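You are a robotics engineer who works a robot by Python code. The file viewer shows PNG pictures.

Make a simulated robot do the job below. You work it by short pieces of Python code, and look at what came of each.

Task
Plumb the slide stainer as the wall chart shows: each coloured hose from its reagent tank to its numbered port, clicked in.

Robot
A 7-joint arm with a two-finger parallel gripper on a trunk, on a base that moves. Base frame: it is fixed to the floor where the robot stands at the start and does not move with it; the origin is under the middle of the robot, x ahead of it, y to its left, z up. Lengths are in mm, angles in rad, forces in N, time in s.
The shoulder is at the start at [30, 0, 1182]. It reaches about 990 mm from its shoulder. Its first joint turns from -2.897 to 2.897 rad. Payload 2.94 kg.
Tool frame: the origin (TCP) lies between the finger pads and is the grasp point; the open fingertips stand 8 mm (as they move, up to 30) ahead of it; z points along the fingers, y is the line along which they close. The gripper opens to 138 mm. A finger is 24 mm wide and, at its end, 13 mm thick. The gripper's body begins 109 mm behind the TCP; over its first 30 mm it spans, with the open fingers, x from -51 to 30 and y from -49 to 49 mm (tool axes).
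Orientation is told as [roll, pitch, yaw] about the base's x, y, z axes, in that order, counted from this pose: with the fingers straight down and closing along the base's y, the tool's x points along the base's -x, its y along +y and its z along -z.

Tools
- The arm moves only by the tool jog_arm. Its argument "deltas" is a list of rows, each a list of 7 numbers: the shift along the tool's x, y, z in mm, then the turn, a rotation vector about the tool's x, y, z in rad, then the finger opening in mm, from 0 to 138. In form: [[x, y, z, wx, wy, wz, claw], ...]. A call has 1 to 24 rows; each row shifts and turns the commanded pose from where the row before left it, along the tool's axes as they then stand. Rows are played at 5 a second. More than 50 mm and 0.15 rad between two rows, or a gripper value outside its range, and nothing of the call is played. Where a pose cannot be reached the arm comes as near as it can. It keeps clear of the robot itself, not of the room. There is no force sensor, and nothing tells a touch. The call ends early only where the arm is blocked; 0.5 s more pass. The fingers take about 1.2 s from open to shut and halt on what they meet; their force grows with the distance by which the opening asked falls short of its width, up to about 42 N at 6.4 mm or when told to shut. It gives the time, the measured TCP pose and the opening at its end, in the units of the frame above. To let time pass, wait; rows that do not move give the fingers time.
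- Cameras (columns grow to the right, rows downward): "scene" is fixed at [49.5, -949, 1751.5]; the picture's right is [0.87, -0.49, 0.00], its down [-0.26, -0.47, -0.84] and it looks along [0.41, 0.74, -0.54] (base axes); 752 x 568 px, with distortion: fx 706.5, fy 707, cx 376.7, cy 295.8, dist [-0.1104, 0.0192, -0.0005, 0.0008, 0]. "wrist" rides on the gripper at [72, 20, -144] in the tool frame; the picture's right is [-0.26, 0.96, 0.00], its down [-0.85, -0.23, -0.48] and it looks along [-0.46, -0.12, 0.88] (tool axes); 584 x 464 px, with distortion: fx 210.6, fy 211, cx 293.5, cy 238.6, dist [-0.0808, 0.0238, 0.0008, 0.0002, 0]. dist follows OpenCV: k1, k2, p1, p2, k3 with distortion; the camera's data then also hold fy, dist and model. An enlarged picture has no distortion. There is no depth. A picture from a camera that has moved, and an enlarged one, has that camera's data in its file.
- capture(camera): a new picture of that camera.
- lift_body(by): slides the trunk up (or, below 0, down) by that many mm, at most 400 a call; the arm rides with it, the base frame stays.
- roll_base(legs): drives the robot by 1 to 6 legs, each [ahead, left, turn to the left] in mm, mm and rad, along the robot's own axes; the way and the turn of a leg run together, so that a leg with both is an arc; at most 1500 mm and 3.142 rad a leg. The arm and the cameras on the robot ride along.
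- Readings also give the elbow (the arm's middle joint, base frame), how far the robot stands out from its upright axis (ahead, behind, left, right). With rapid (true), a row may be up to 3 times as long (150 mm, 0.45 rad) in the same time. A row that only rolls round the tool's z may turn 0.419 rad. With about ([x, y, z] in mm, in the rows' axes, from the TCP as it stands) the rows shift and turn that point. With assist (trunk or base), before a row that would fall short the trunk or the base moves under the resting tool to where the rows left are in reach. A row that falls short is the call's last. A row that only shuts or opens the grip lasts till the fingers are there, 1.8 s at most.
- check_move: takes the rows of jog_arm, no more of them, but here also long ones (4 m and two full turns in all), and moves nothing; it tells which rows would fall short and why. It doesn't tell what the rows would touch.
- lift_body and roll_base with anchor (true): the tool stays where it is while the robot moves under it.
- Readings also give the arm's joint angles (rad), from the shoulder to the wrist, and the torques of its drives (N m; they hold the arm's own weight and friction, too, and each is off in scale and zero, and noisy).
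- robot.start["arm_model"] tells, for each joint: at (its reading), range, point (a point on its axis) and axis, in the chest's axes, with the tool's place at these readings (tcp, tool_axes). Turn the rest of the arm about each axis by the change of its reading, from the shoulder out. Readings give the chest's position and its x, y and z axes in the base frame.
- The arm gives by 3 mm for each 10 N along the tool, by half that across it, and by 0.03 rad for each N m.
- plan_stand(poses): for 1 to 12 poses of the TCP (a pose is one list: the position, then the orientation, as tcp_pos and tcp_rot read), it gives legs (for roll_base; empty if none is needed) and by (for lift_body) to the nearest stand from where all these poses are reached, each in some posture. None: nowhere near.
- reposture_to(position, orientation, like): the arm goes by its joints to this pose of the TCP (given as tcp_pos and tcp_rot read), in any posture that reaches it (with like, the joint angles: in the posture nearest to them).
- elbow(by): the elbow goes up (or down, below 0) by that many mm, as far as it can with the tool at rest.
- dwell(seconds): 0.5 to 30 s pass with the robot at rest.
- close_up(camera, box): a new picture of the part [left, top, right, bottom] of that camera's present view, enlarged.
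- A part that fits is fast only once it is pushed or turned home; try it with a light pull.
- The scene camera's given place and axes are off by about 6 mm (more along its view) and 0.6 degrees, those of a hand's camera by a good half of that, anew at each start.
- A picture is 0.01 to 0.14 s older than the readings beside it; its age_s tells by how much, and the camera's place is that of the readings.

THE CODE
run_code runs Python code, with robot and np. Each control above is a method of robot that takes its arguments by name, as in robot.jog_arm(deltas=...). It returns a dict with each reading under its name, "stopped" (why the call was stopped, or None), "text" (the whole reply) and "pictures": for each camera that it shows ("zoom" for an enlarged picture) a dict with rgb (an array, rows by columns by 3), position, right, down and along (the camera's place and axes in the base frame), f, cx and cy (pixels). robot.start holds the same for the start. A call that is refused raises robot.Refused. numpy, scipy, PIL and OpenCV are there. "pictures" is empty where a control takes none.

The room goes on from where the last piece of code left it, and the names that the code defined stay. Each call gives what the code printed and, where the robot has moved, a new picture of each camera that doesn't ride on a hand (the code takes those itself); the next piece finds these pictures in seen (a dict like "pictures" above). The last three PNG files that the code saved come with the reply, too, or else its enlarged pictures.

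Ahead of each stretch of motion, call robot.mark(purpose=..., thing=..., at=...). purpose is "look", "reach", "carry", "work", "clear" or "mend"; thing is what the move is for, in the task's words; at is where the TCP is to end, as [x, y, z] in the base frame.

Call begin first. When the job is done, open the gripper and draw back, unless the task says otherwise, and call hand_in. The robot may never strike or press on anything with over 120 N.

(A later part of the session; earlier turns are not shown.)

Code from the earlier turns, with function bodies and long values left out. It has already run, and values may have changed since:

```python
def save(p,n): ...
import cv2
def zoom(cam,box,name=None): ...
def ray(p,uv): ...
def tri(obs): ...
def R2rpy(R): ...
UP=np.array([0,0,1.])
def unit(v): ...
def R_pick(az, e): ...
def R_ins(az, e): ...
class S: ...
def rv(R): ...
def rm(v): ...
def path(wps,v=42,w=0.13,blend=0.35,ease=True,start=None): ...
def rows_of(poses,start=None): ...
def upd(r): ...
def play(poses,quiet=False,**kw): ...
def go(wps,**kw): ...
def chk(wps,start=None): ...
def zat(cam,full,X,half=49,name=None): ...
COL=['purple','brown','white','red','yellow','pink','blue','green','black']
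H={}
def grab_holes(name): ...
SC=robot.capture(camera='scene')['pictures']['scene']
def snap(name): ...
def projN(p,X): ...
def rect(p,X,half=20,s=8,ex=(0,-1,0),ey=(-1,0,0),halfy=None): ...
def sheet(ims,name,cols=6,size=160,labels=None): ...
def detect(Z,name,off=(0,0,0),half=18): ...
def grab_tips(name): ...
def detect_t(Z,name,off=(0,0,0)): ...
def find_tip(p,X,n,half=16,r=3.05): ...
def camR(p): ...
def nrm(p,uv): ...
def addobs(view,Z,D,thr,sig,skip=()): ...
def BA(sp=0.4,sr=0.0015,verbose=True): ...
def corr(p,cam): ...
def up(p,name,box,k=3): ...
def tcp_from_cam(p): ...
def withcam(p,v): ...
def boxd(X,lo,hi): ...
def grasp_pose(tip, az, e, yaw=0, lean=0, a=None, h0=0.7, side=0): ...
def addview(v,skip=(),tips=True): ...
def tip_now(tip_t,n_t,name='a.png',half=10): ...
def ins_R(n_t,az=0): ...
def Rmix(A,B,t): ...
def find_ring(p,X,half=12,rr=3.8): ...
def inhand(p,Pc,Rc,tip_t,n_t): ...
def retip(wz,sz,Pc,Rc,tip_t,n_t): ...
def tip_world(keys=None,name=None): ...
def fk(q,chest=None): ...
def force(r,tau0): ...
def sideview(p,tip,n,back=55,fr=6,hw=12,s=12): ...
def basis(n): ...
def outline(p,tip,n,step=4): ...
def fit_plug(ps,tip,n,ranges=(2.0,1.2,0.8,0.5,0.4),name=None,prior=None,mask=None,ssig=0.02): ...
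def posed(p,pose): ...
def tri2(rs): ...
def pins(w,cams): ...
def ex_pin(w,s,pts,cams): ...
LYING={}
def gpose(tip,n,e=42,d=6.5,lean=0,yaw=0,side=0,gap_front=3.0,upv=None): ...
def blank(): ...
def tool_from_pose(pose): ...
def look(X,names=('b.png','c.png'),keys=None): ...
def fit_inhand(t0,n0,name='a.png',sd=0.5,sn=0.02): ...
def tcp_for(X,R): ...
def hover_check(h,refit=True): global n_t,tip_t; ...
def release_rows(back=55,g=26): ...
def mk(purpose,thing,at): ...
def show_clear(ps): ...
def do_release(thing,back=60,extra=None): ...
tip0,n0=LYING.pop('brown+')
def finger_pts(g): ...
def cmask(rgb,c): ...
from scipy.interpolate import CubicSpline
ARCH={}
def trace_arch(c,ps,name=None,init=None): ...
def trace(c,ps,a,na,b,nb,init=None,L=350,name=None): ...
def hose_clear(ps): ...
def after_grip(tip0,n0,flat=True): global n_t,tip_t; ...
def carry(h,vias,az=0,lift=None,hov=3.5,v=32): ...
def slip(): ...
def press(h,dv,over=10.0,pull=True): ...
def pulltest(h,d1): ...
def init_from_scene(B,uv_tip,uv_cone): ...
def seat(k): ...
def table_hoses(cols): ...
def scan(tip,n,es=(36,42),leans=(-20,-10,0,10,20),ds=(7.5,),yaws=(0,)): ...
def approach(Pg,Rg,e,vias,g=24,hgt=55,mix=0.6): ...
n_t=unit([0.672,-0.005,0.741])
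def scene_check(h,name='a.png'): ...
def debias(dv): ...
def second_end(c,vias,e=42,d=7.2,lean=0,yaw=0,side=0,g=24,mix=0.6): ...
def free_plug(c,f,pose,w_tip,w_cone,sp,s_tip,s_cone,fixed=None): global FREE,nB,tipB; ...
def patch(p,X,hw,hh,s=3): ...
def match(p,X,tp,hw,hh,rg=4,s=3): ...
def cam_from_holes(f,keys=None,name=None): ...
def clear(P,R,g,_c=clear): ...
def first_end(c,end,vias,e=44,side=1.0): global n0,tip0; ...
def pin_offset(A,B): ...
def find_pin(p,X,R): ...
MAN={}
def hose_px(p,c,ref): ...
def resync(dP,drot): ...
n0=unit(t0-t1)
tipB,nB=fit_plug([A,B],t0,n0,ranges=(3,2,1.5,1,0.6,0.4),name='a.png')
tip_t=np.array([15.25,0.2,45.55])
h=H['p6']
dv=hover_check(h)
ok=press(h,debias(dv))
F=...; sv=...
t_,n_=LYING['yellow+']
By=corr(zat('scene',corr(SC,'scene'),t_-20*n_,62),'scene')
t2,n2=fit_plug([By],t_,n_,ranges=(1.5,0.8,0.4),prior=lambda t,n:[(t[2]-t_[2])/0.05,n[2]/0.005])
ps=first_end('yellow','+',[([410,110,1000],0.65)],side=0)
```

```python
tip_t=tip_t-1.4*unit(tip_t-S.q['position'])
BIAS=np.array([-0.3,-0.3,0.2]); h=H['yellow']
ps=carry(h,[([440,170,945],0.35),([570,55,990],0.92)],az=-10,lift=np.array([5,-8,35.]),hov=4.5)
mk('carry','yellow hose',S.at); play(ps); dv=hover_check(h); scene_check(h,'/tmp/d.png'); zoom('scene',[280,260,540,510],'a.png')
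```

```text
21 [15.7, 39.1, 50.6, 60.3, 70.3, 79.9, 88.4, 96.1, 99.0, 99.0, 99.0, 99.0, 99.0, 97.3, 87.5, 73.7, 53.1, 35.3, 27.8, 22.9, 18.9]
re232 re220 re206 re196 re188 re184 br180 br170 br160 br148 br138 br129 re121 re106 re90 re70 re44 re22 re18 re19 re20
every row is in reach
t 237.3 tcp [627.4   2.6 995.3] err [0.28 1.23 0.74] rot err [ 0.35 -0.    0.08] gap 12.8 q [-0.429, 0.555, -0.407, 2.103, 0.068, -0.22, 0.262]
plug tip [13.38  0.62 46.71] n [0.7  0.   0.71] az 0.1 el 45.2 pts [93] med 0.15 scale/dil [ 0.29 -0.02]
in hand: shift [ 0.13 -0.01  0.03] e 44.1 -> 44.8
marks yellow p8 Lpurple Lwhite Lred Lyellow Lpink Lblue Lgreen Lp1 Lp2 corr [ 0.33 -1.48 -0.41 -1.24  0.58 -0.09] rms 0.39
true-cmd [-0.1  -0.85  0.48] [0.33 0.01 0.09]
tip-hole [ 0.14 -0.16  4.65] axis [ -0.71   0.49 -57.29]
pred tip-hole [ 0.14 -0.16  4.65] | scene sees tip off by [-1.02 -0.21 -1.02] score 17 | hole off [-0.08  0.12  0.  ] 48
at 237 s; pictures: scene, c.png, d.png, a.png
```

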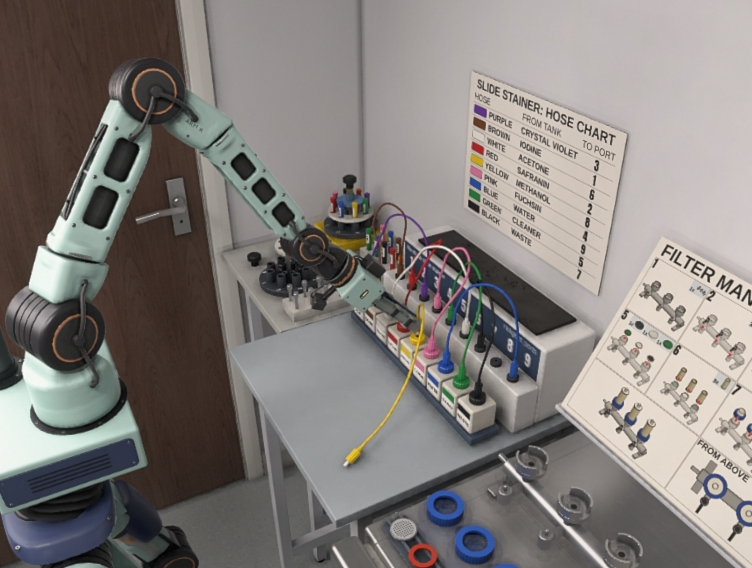

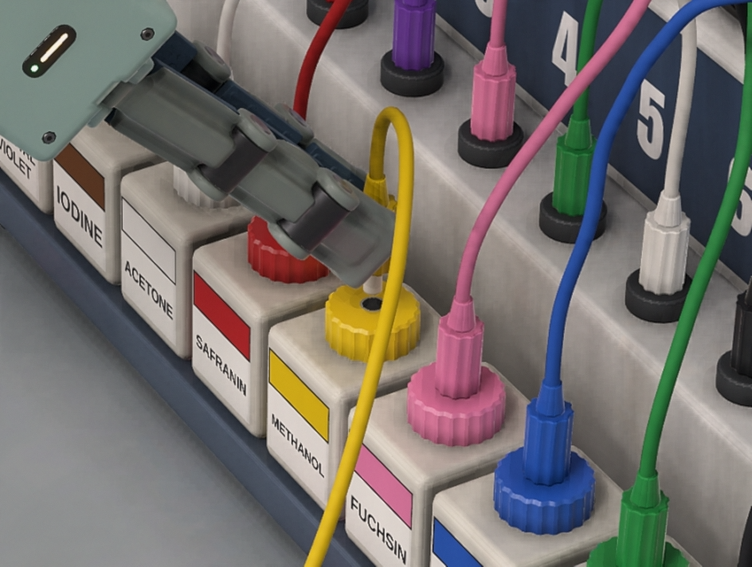

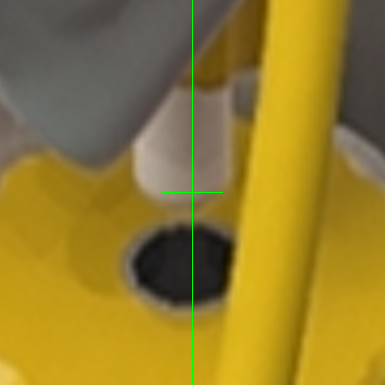

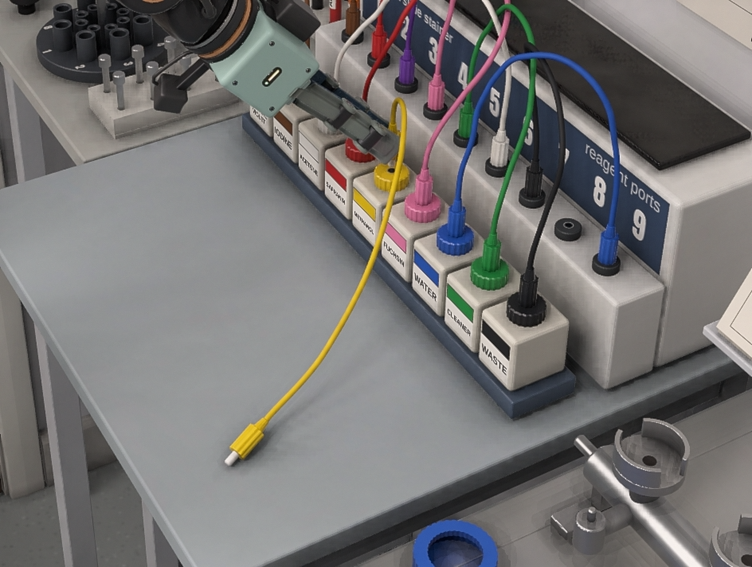

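```python
mk('work','yellow hose',S.at); ok=press(h,debias(dv)-[0.2,0,0])
if ok:
    seat('yellow'); R_=S.R.copy()
    do_release('yellow hose',back=55,extra=[([505,-35,1050],R_ins(-30,25),24)])
    f=snap('v24'); save(f,'a.png'); pose=cam_from_holes(f); sp=corr(zoom('scene',[285,390,435,503],'b.png'),'scene'); blank()
```

```text
t 238.8 tcp [626.7   1.6 977.9] err [-1.03  0.17  9.49] rot err [ 0.14 -1.19  0.03] gap 12.6 q [-0.426, 0.607, -0.398, 2.11, 0.082, -0.293, 0.269]
marks Lwhite Lred Lyellow Lpink Lblue Lgreen Lblack Lp1 Lp2 corr [ 1.22 -0.91 -0.03 -0.75  0.03  0.74] rms 0.33
true-cmd [-0.73 -0.85  9.93] [ 0.07 -1.22  0.01]
slip along -0.1 across -0.1 (match 0.48)
pressed: tip-hole [  1.02  -0.32 -11.42] F [  5.73  -0.29 -18.88]
t 239.6 tcp [626.9   2.4 978.4] err [-0.83  0.97 -3.43] rot err [0.19 0.03 0.09] gap 12.6 q [-0.422, 0.593, -0.396, 2.101, 0.075, -0.251, 0.265]
marks Lwhite Lred Lyellow Lpink Lblue Lgreen Lp1 Lp2 corr [ 0.61 -0.9   0.06 -2.46  0.64  1.38] rms 0.38
true-cmd [ 0.14 -0.95 -2.91] [0.16 0.16 0.05]
slip along -0.1 across -0.1 (match 0.49)
pulled: tip-hole [  0.87  -0.35 -11.39] F [-1.58  0.07  4.8 ]
HOLDS
t 242.4 tcp [ 504.5  -32.7 1050.1] err [-0.5  2.3  0.1] rot err [ 0.34 -0.04 -0.16] gap 24.4 q [-0.948, 0.358, -1.011, 2.168, 0.209, 0.401, 0.377]
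marks Lpurple Lwhite Lred Lyellow Lp1 Lp2 corr [ 0.56 -0.   -0.43 -1.38  0.88  1.67] rms 0.51
at 242 s; pictures: scene, a.png, b.png, z.png
```

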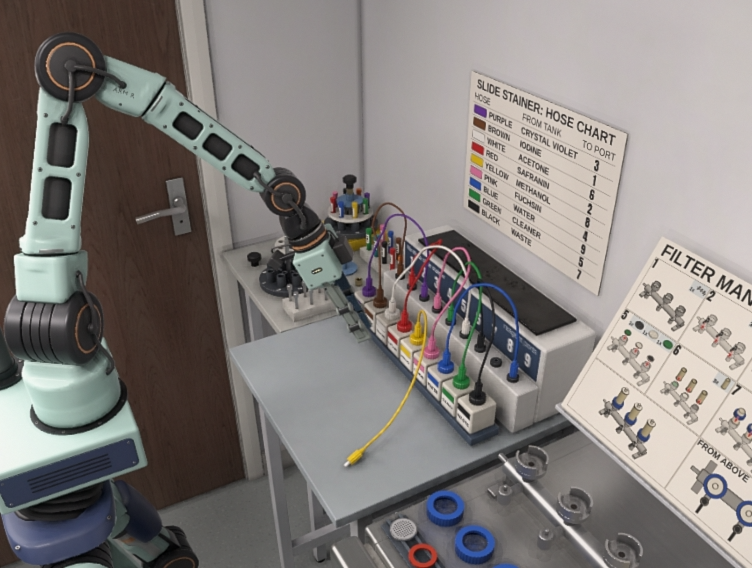

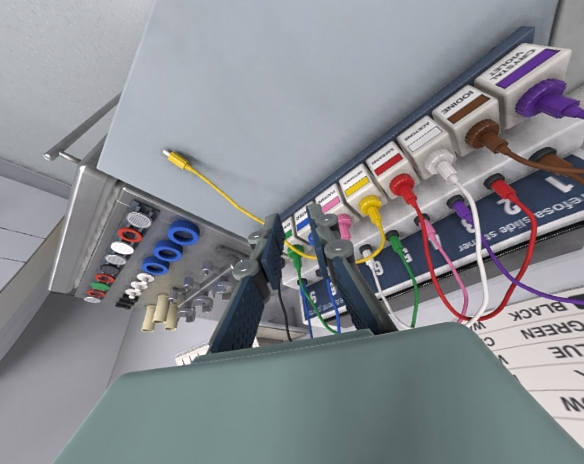

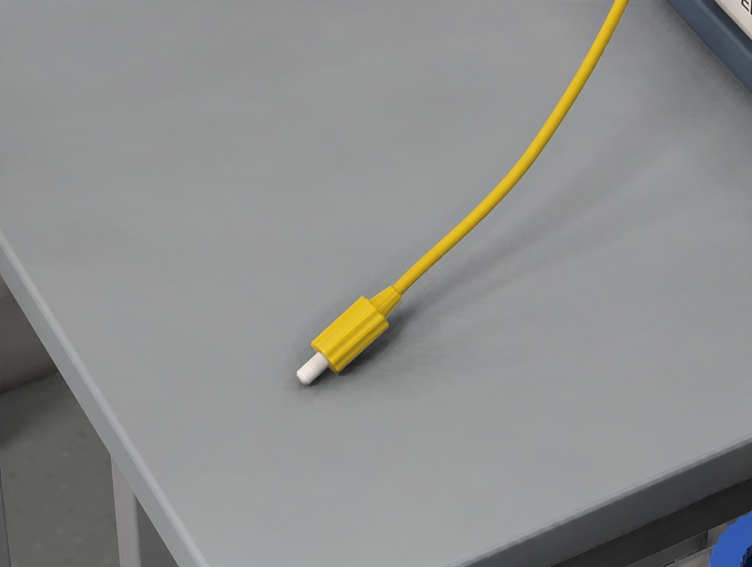

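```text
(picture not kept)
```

```python
free_plug('yellow',f,pose,(163,150),(190,167),sp,(299,380),(401,290))
def hose_gap(ps,cols):
    out={}
    for c in cols:
        A=ARCH[c]; A=CubicSpline(np.arange(len(A)),A)(np.linspace(0,len(A)-1,120)); m=99
        for p,r,g in ps:
            L=(A-p)@r; h_=g/2
            d=np.minimum.reduce([boxd(L,[-12.5,-h_-22,-60],[12.5,h_+22,0]),boxd(L,[-12,-h_-13,0],[12,h_+13,28]),boxd(L,[-12,-h_-30,-109],[12,h_+30,-60]),boxd(L,[-30,-49,-170],[30,49,-109]),boxd(L,[-51,-20,-170],[-30,20,-115])])
            m=min(m,d.min()-2.3)
        out[c]=round(float(m))
    return out
for e in(42,48,54):
    Pg,Rg=gpose(tipB,nB,e,7.0,0,gap_front=4); print(e,clear(Pg,Rg,24),np.degrees(R2rpy(Rg)))
    for az in(-22,10,16,22,28):
        Ri=R_ins(az,e); P_=H['p8']-Ri@(Rg.T@(tipB-Pg)); print('  ',az,{k:v for k,v in clear(P_-UP*11,Ri,24).items() if k in('body','seated')},[hose_gap([(P_+[0,0,z],Ri,13)],['green','black','blue']) for z in(22,-11)])
```

```text
[ 404.68 -166.94  863.09] [0.2, 0.2] [ 445.94 -159.04  877.33] [3.0, 3.0] 44.4
plug tip [ 405.59 -167.04  863.39] n [-0.93 -0.17 -0.33] az -169.5 el -19.3 pts [159, 144] med 0.07 scale/dil [-0.21  0.02  0.45 -0.  ]
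yellow len 348 [[650, -2, 981], [647, -15, 1015], [636, -48, 1023], [618, -78, 1013], [597, -100, 994], [576, -117, 968], [553, -130, 943], [526, -143, 922], [497, -151, 902], [464, -156, 885]]
42 {'table': 7.6, 'tray': 121.8, 'tank': 89.2, 'cap': 93.5, 'shelf': 152.2, 'body': 186.0, 'seated': 88.2} [-0.   28.72 10.52]
   -22 {'body': 13.9, 'seated': 11.3} [{'green': -14, 'black': 19, 'blue': -14}, {'green': -10, 'black': 16, 'blue': -14}]
   10 {'body': 17.9, 'seated': 17.2} [{'green': -12, 'black': -4, 'blue': 16}, {'green': -10, 'black': -1, 'blue': 18}]
   16 {'body': 16.0, 'seated': 14.5} [{'green': -7, 'black': -10, 'blue': 18}, {'green': -8, 'black': -8, 'blue': 17}]
   22 {'body': 13.9, 'seated': 10.9} [{'green': -3, 'black': -13, 'blue': 16}, {'green': -2, 'black': -14, 'blue': 15}]
   28 {'body': 11.9, 'seated': 7.9} [{'green': 1, 'black': -13, 'blue': 12}, {'green': 3, 'black': -13, 'blue': 13}]
48 {'table': 8.2, 'tray': 135.8, 'tank': 102.3, 'cap': 108.4, 'shelf': 170.8, 'body': 200.4, 'seated': 99.0} [ 0.   22.72 10.52]
   -22 {'body': 14.0, 'seated': 11.7} [{'green': -15, 'black': 19, 'blue': -13}, {'green': -13, 'black': 16, 'blue': -13}]
   10 {'body': 17.9, 'seated': 17.2} [{'green': -12, 'black': -3, 'blue': 18}, {'green': -12, 'black': -1, 'blue': 18}]
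   16 {'body': 16.0, 'seated': 15.2} [{'green': -7, 'black': -8, 'blue': 18}, {'green': -8, 'black': -9, 'blue': 17}]
   22 {'body': 14.0, 'seated': 11.2} [{'green': -3, 'black': -10, 'blue': 16}, {'green': -2, 'black': -14, 'blue': 15}]
   28 {'body': 12.0, 'seated': 7.7} [{'green': 1, 'black': -12, 'blue': 13}, {'green': 3, 'black': -13, 'blue': 13}]
54 {'table': 8.7, 'tray': 149.6, 'tank': 115.7, 'cap': 121.5, 'shelf': 186.5, 'body': 216.4, 'seated': 99.0} [ 0.   16.72 10.52]
   -22 {'body': 14.1, 'seated': 12.2} [{'green': -15, 'black': 19, 'blue': -11}, {'green': -12, 'black': 16, 'blue': -14}]
   10 {'body': 17.9, 'seated': 17.2} [{'green': -13, 'black': -1, 'blue': 20}, {'green': -13, 'black': -2, 'blue': 19}]
   16 {'body': 16.0, 'seated': 15.3} [{'green': -8, 'black': -5, 'blue': 18}, {'green': -8, 'black': -9, 'blue': 17}]
   22 {'body': 14.1, 'seated': 11.7} [{'green': -3, 'black': -7, 'blue': 16}, {'green': -2, 'black': -13, 'blue': 15}]
   28 {'body': 12.1, 'seated': 7.9} [{'green': 2, 'black': -8, 'blue': 13}, {'green': 4, 'black': -14, 'blue': 13}]
at 242 s; pictures: a.png, b.png
```

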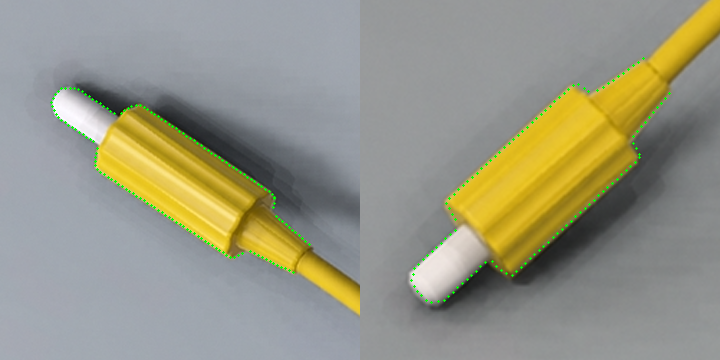

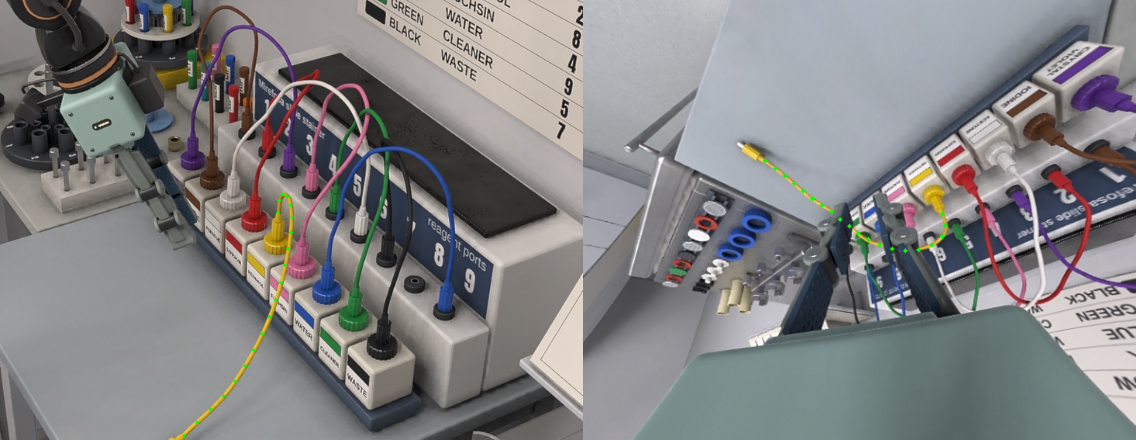

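```python
BIAS=np.array([0,-0.5,0.2])
ps=second_end('yellow',[([450,-115,1000],0.65)],e=45,lean=0,d=7.5)
mk('reach','yellow hose',S.at); play(ps); A,B=after_grip(tipB,nB)
po=pin_offset(A,B)
X=S.Pt+S.Rt@tip_t; n=S.Rt@n_t; a=find_tip(A,X-3*n,n,8); b=find_tip(B,X-3*n,n,8); Y,e=tri([(A,a['uv']),(B,b['uv'])]); tip_pin=S.Rt.T@(Y+2.9*n-S.Pt)-po; print(tip_pin,tip_t,e)
```

```text
{'table': 7.4, 'tray': 128.4, 'tank': 95.5, 'cap': 100.7, 'shelf': 161.1, 'body': 192.9, 'seated': 97.1}
15 [99.0, 99.0, 99.0, 99.0, 99.0, 99.0, 99.0, 85.7, 69.8, 38.8, 20.3, 11.4, 7.4, 7.4, 7.4]
fr96 fr95 fr94 fr91 fr87 fr81 fr73 fr60 fr47 fr23 fr14 fr13 fr12 fr12 fr7
every row is in reach
t 245.9 tcp [ 438.1 -159.6  895.2] err [-0.98  1.36 -1.64] rot err [ 0.14 -0.2   0.15] gap 13.0 q [-0.122, 0.941, -0.55, 1.606, 0.257, 1.107, -0.667]
marks  corr [ 0.5 -0.2  0.   0.   0.   0. ] rms None
true-cmd [-0.19  0.08  0.67] [ 0.09 -0.14  0.04]
plug tip [15.38  0.28 45.2 ] n [ 0.71 -0.01  0.7 ] az -0.6 el 44.4 pts [93] med 0.1 scale/dil [ 0.31 -0.04]
in hand: shift [-0.46 -0.35 -0.19] e 45.2 -> 45.6
a 20.7 depth 6.7 front gap 3.6 gap 13.0
pin off [-0.25  0.2   1.03] [0.3, 0.3]
pin off [-0.12 -0.17  0.74] [0.4, 0.4]
[15.72  0.28 44.94] [15.38  0.28 45.2 ] [0.1, 0.1]
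at 246 s; pictures: scene, c.png, a.png, b.png
```

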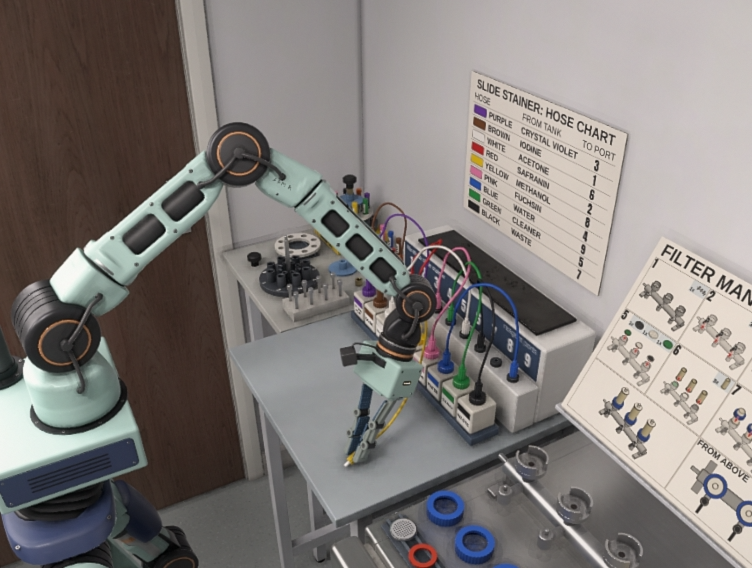

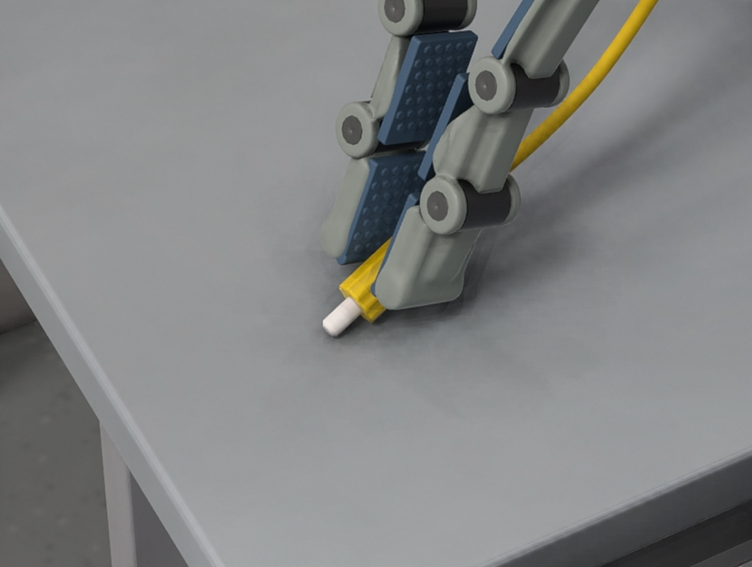

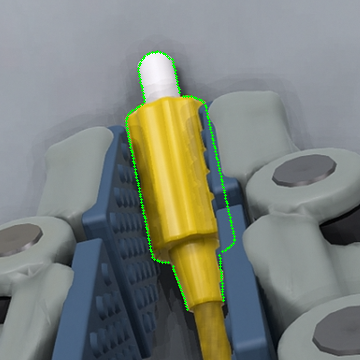

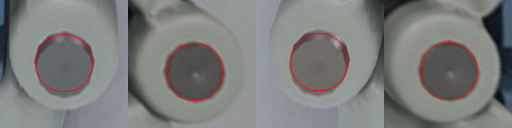

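```python
tip_t=0.5*(tip_t+tip_pin); BIAS=np.array([0.2,-0.6,-0.1]); h=H['p8']
Ri=ins_R(n_t,18); Rg=S.R.copy(); Rm=Rmix(Rg,Ri,0.35); Rn=Rmix(Rg,Ri,0.95)
ps=path([(S.P+[0,0,38],Rg),(tcp_for([465,-180,955],Rm),Rm),(tcp_for([580,-200,1000],Rn),Rn),(tcp_for([668,-173.5,998],Ri),Ri)],v=30,w=0.125)
show_clear(ps); print(hose_gap(ps,['green','black','blue'])); print(robot.check_move(deltas=rows_of(ps))['text'])
mk('carry','yellow hose',tcp_for(h-UP*11,Ri)); play(ps)
save(snap('v25'),'b.png'); zoom('scene',[380,230,580,430],'a.png'); blank()
```

```text
15 [21.1, 48.3, 68.7, 86.5, 99.0, 99.0, 99.0, 99.0, 96.6, 85.0, 73.3, 58.7, 39.8, 31.7, 32.0]
{'green': 9, 'black': 4, 'blue': 46}
every row is in reach
t 249.4 tcp [ 647.3 -179.3 1039.3] err [-0.44  0.74 -1.46] rot err [ 0.03  0.37 -0.07] gap 13.0 q [0.489, 0.593, -0.023, 1.785, 1.326, 0.583, -1.915]
at 249 s; pictures: scene, b.png, a.png, z.png
```

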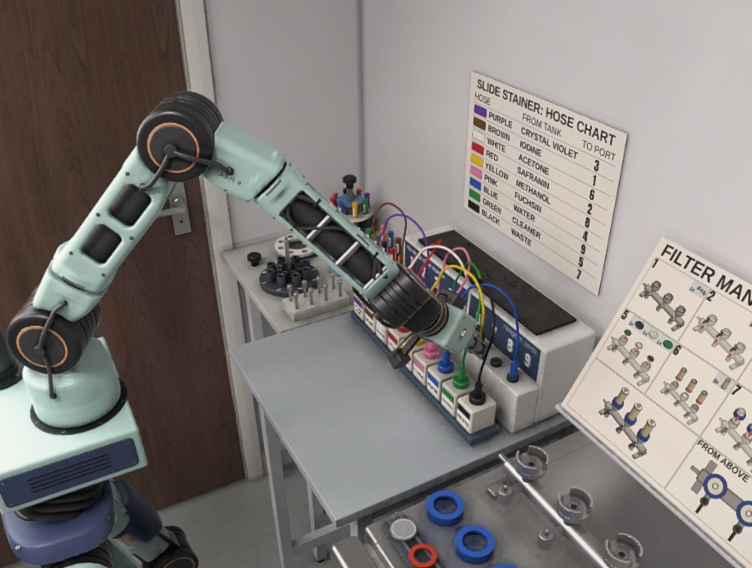

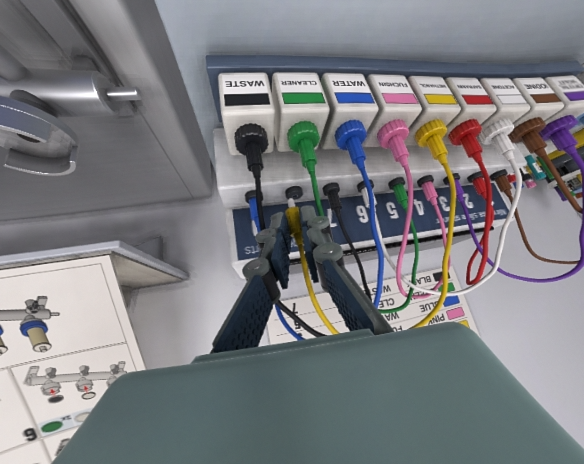

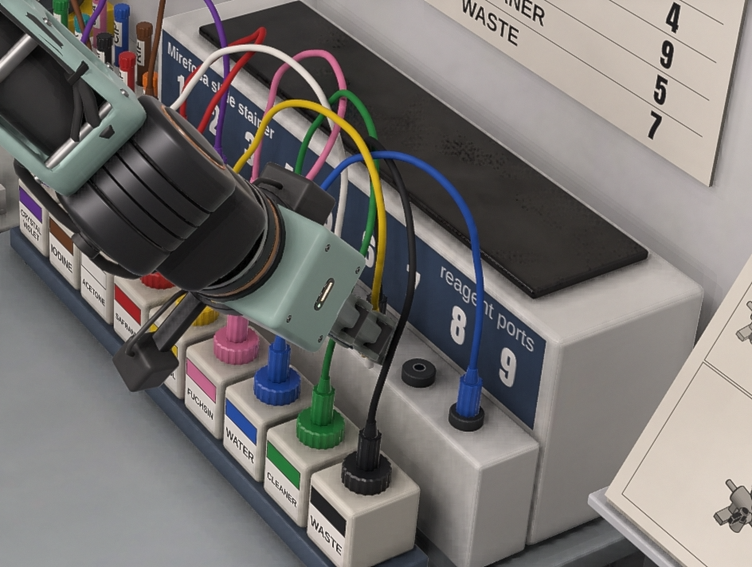

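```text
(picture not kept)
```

```python
Pf=tcp_for(h+[0,0,4.5],Ri)
ps=path([(tcp_for(h+[-8,-2.6,24],Ri),Ri),(Pf+[0,0,3],Ri)],v=16)+[(Pf,Ri,0)]
play(ps); dv=hover_check(h); zoom('scene',[380,230,580,430],'a.png')
```

```text
t 251.1 tcp [ 701.7 -162.7 1010.3] err [-0.77 -0.63 -0.5 ] rot err [ 0.4  -0.41  0.11] gap 13.0 q [0.44, 0.735, 0.01, 1.635, 1.342, 0.525, -1.88]
plug tip [15.45  0.15 44.98] n [ 0.72 -0.01  0.7 ] az -0.9 el 44.2 pts [92] med 0.06 scale/dil [ 0.16 -0.  ]
in hand: shift [-0.1  -0.48 -0.1 ] e 45.6 -> 45.7
marks p8 Lblue Lgreen Lblack Lp5 corr [ 0.88  0.65  0.49 -0.73 -0.27  0.23] rms 0.54
true-cmd [-1.12 -1.82 -0.67] [ 0.38 -0.32 -0.01]
tip-hole [-1.04 -1.06  4.23] axis [  0.2    0.11 -57.3 ]
at 251 s; pictures: scene, b.png, c.png, a.png
```

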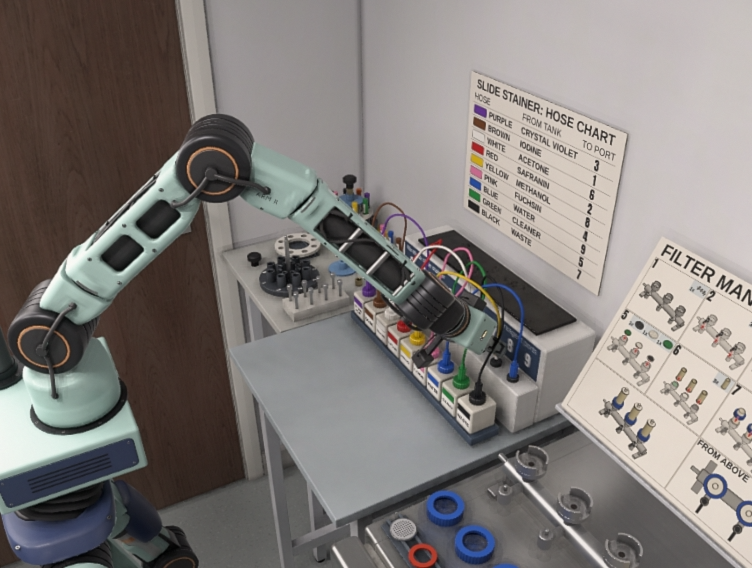

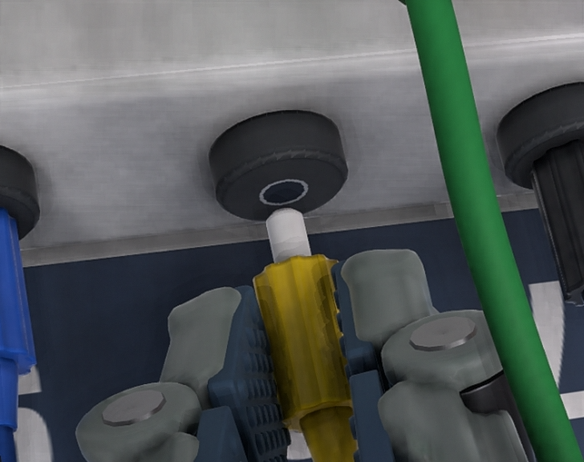

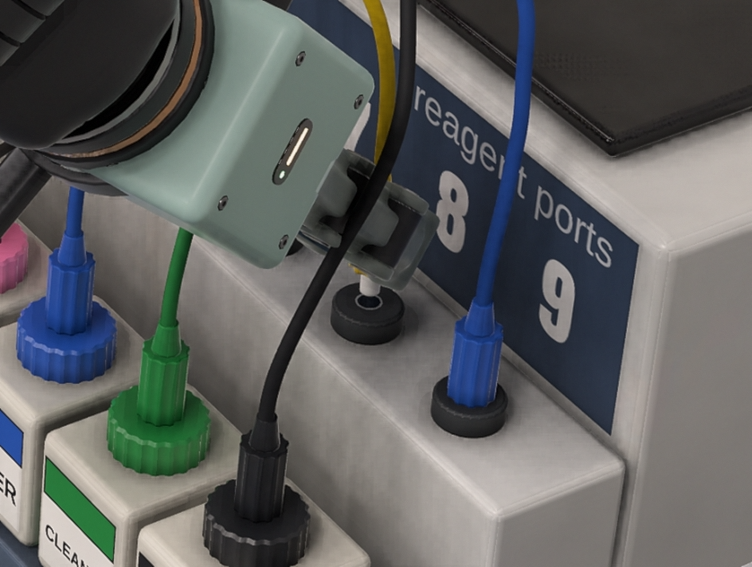

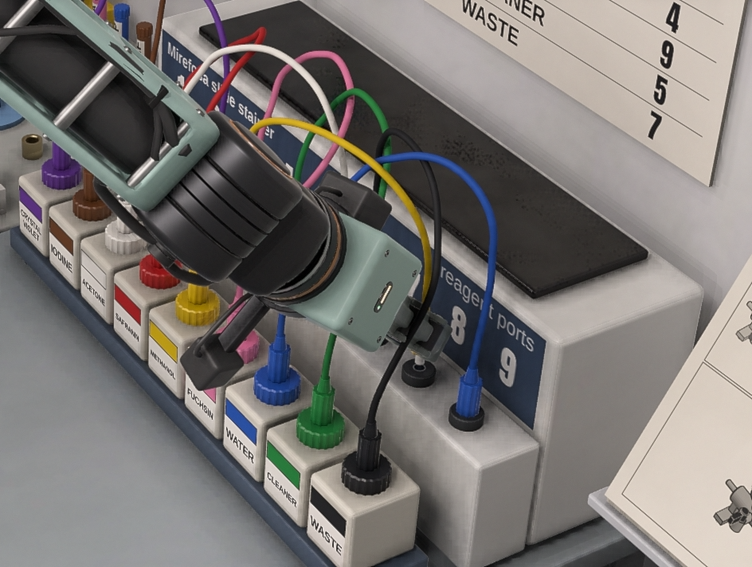

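```python
mk('work','yellow hose',tcp_for(h-UP*11,Ri)); ok=press(h,0.5*(dv+debias(dv)))
```

```text
t 252.6 tcp [ 702.9 -161.4  994.7] err [-0.87 -0.48  9.63] rot err [ 0.26 -1.    0.07] gap 13.0 q [0.461, 0.771, 0.044, 1.634, 1.403, 0.501, -1.963]
marks Lpink Lblue Lgreen Lblack Lp4 Lp5 corr [-0.03  0.09 -0.13  0.23  0.13 -0.08] rms 0.26
true-cmd [-0.76 -1.37  8.85] [ 0.25 -1.01  0.01]
slip along -0.2 across -0.1 (match 0.55)
pressed: tip-hole [  1.12   0.46 -11.5 ] F [  2.2    0.04 -14.45]
t 253.3 tcp [ 703.3 -161.5  995. ] err [-0.47 -0.58 -2.42] rot err [ 0.17  0.06 -0.03] gap 13.0 q [0.445, 0.761, 0.026, 1.63, 1.361, 0.506, -1.909]
marks Lpink Lblue Lgreen Lblack Lp4 Lp5 corr [ 1.14 -1.49  0.2   0.38 -0.32 -1.1 ] rms 0.35
true-cmd [-0.16 -1.45 -3.31] [ 0.28  0.11 -0.05]
slip along -0.1 across -0.1 (match 0.50)
pulled: tip-hole [  0.91   0.37 -11.84] F [-2.8   0.04  4.19]
HOLDS
at 253 s; pictures: scene, b.png, c.png
```

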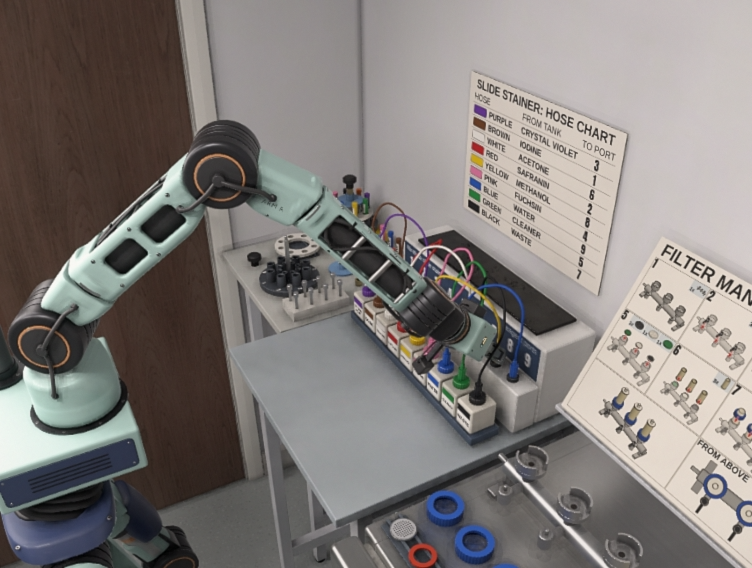

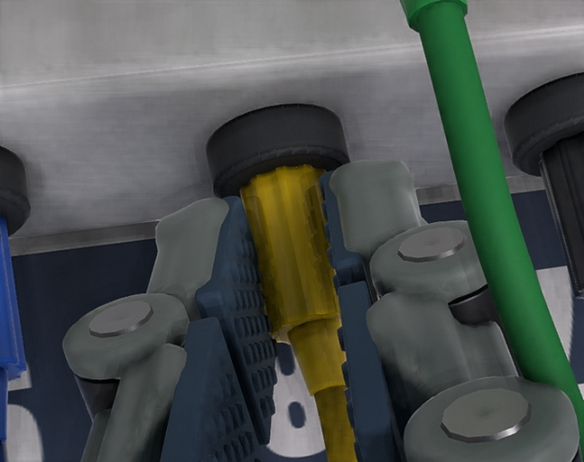

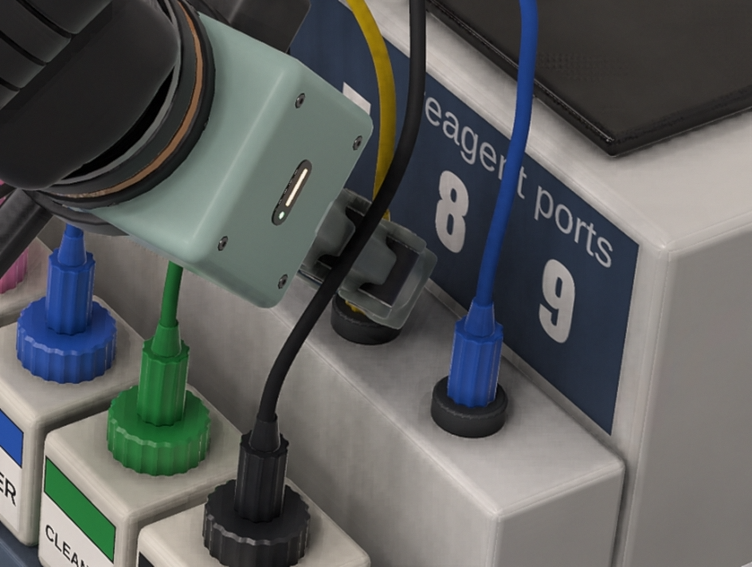

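```python
seat('p8'); R_=S.R.copy(); P_=S.P+[0,0,-2]; hd=unit([R_[0,2],R_[1,2],0])
mk('clear','yellow hose',P_-hd*85+UP*45)
play([(P_,R_,20)]+path([(P_-R_[:,2]*35,R_,20),(P_-hd*85+UP*45,R_,20)],v=14,start=(P_,R_,20)))
save(snap('v26'),'b.png'); zoom('scene',[380,230,580,430],'a.png'); blank()
```

```text
t 255.5 tcp [ 622.7 -186.6 1040.8] err [-0.42  1.17  0.38] rot err [ 0.11 -0.14 -0.09] gap 19.6 q [0.553, 0.557, 0.007, 1.857, 1.349, 0.59, -1.986]
at 255 s; pictures: scene, b.png, a.png, z.png
```

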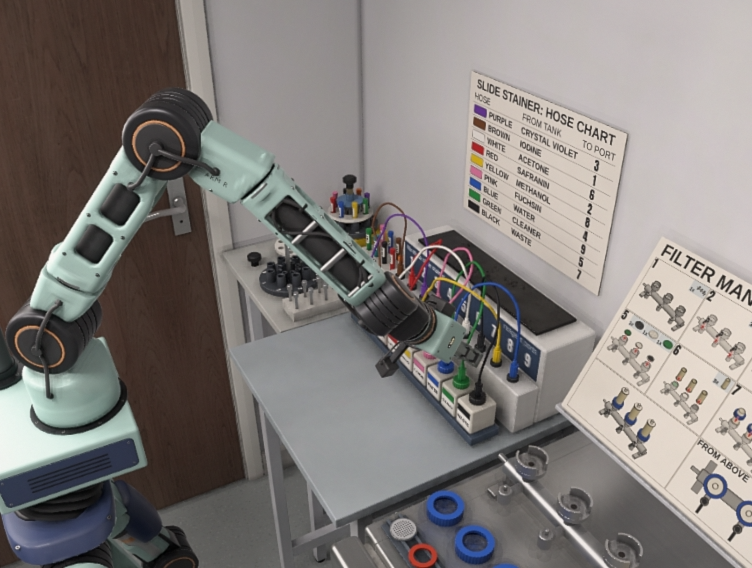

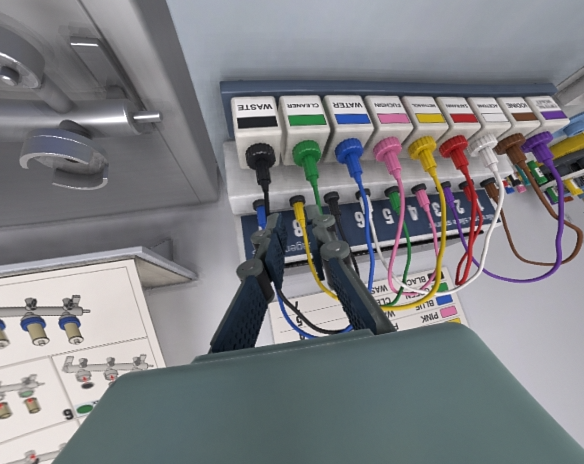

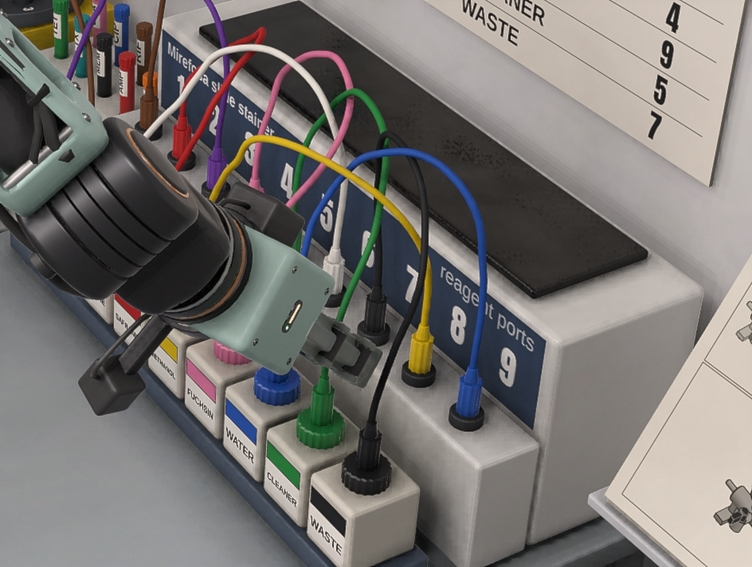

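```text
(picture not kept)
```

```python
Re=R_ins(5,22); Pe=np.array([410,-60,1120.])
mk('clear','yellow hose',Pe)
ps=path([(S.P-hd*70+UP*15,R_,20),(Pe,Re,138)],v=38); print(robot.check_move(deltas=rows_of(ps))['text']); hose_clear(ps); play(ps)
zoom('scene',[345,195,545,420],'a.png')
ims=[];labs=[]; SCc=corr(SC,'scene'); res={}
for k in COL+['p%d'%i for i in range(1,10)]:
    X=H[k]; B=corr(zat('scene',SCc,X+UP*15,62),'scene'); d=unit(X-B['position']); ex=unit(np.cross(d,UP))
    im,G=rect(B,X+UP*14,26,5,ex,-UP); im=im.copy()
    o,_=outline(B,X-UP*11,-UP,4)
    for Lq,q,nn,i in o:
        if i==0: continue
        o_,dd=ray(B,q); nrm_=np.cross(ex,UP); Y=o_+dd*((X-o_)@nrm_)/(dd@nrm_)-X-UP*14
        cv2.circle(im,(int(round((Y@ex+26)*5)),int(round((26-Y[2])*5))),1,(0,255,0),-1)
    ims.append(im); labs.append(k)
sheet(ims,'b.png',cols=6,size=200,labels=labs); save(snap('vE'),'c.png')
```

```text
every row is in reach
bl18 bl52 bl83 bl109 bl136 bl164 bl187 bl211 bl224
t 257.8 tcp [ 409.2  -60.9 1119.4] err [-0.8 -0.9 -0.6] rot err [ 0.02 -0.23 -0.19] gap 137.9 q [0.297, -0.154, 0.047, 2.332, 0.229, 0.609, -0.499]
at 258 s; pictures: scene, a.png, b.png, c.png
```

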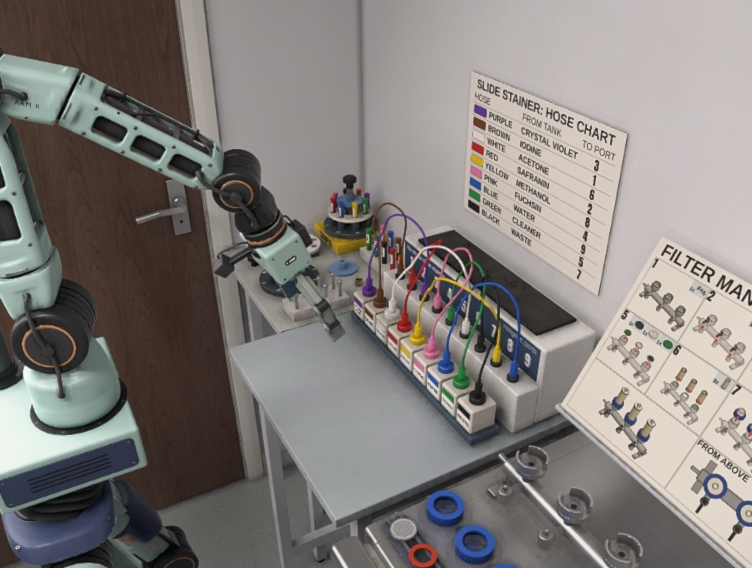

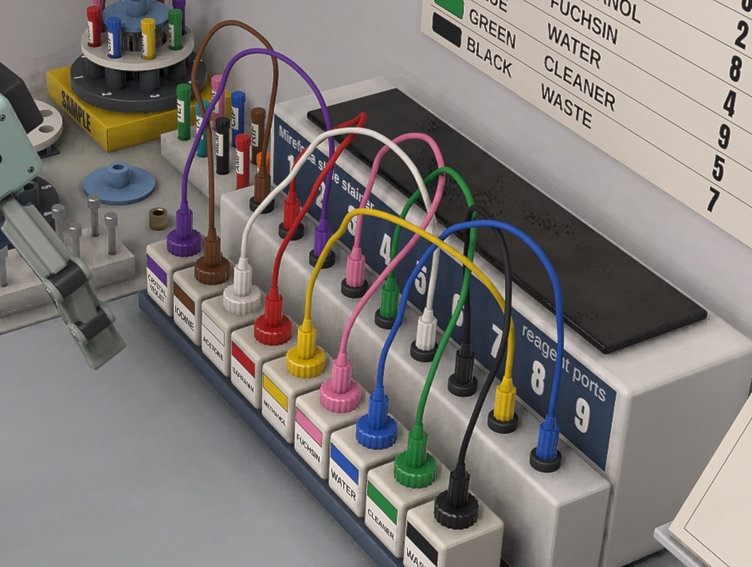

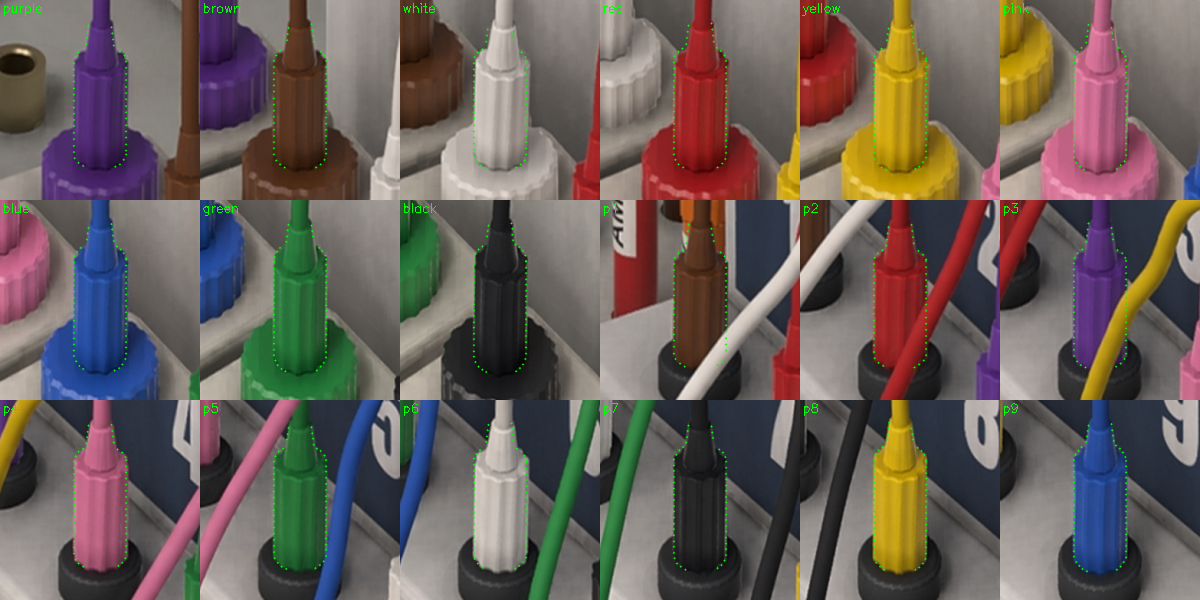

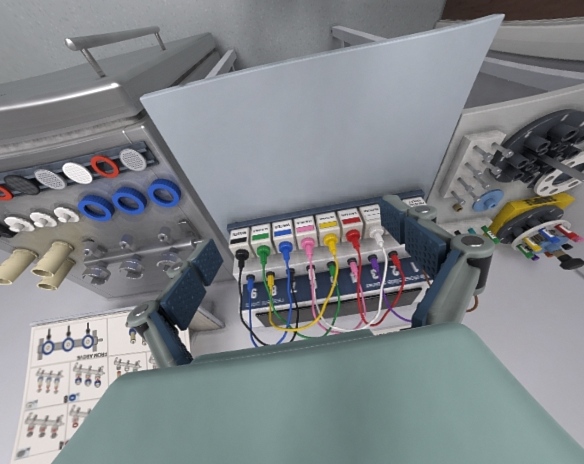

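Request:
hand_in()

```text
Handed in.
```

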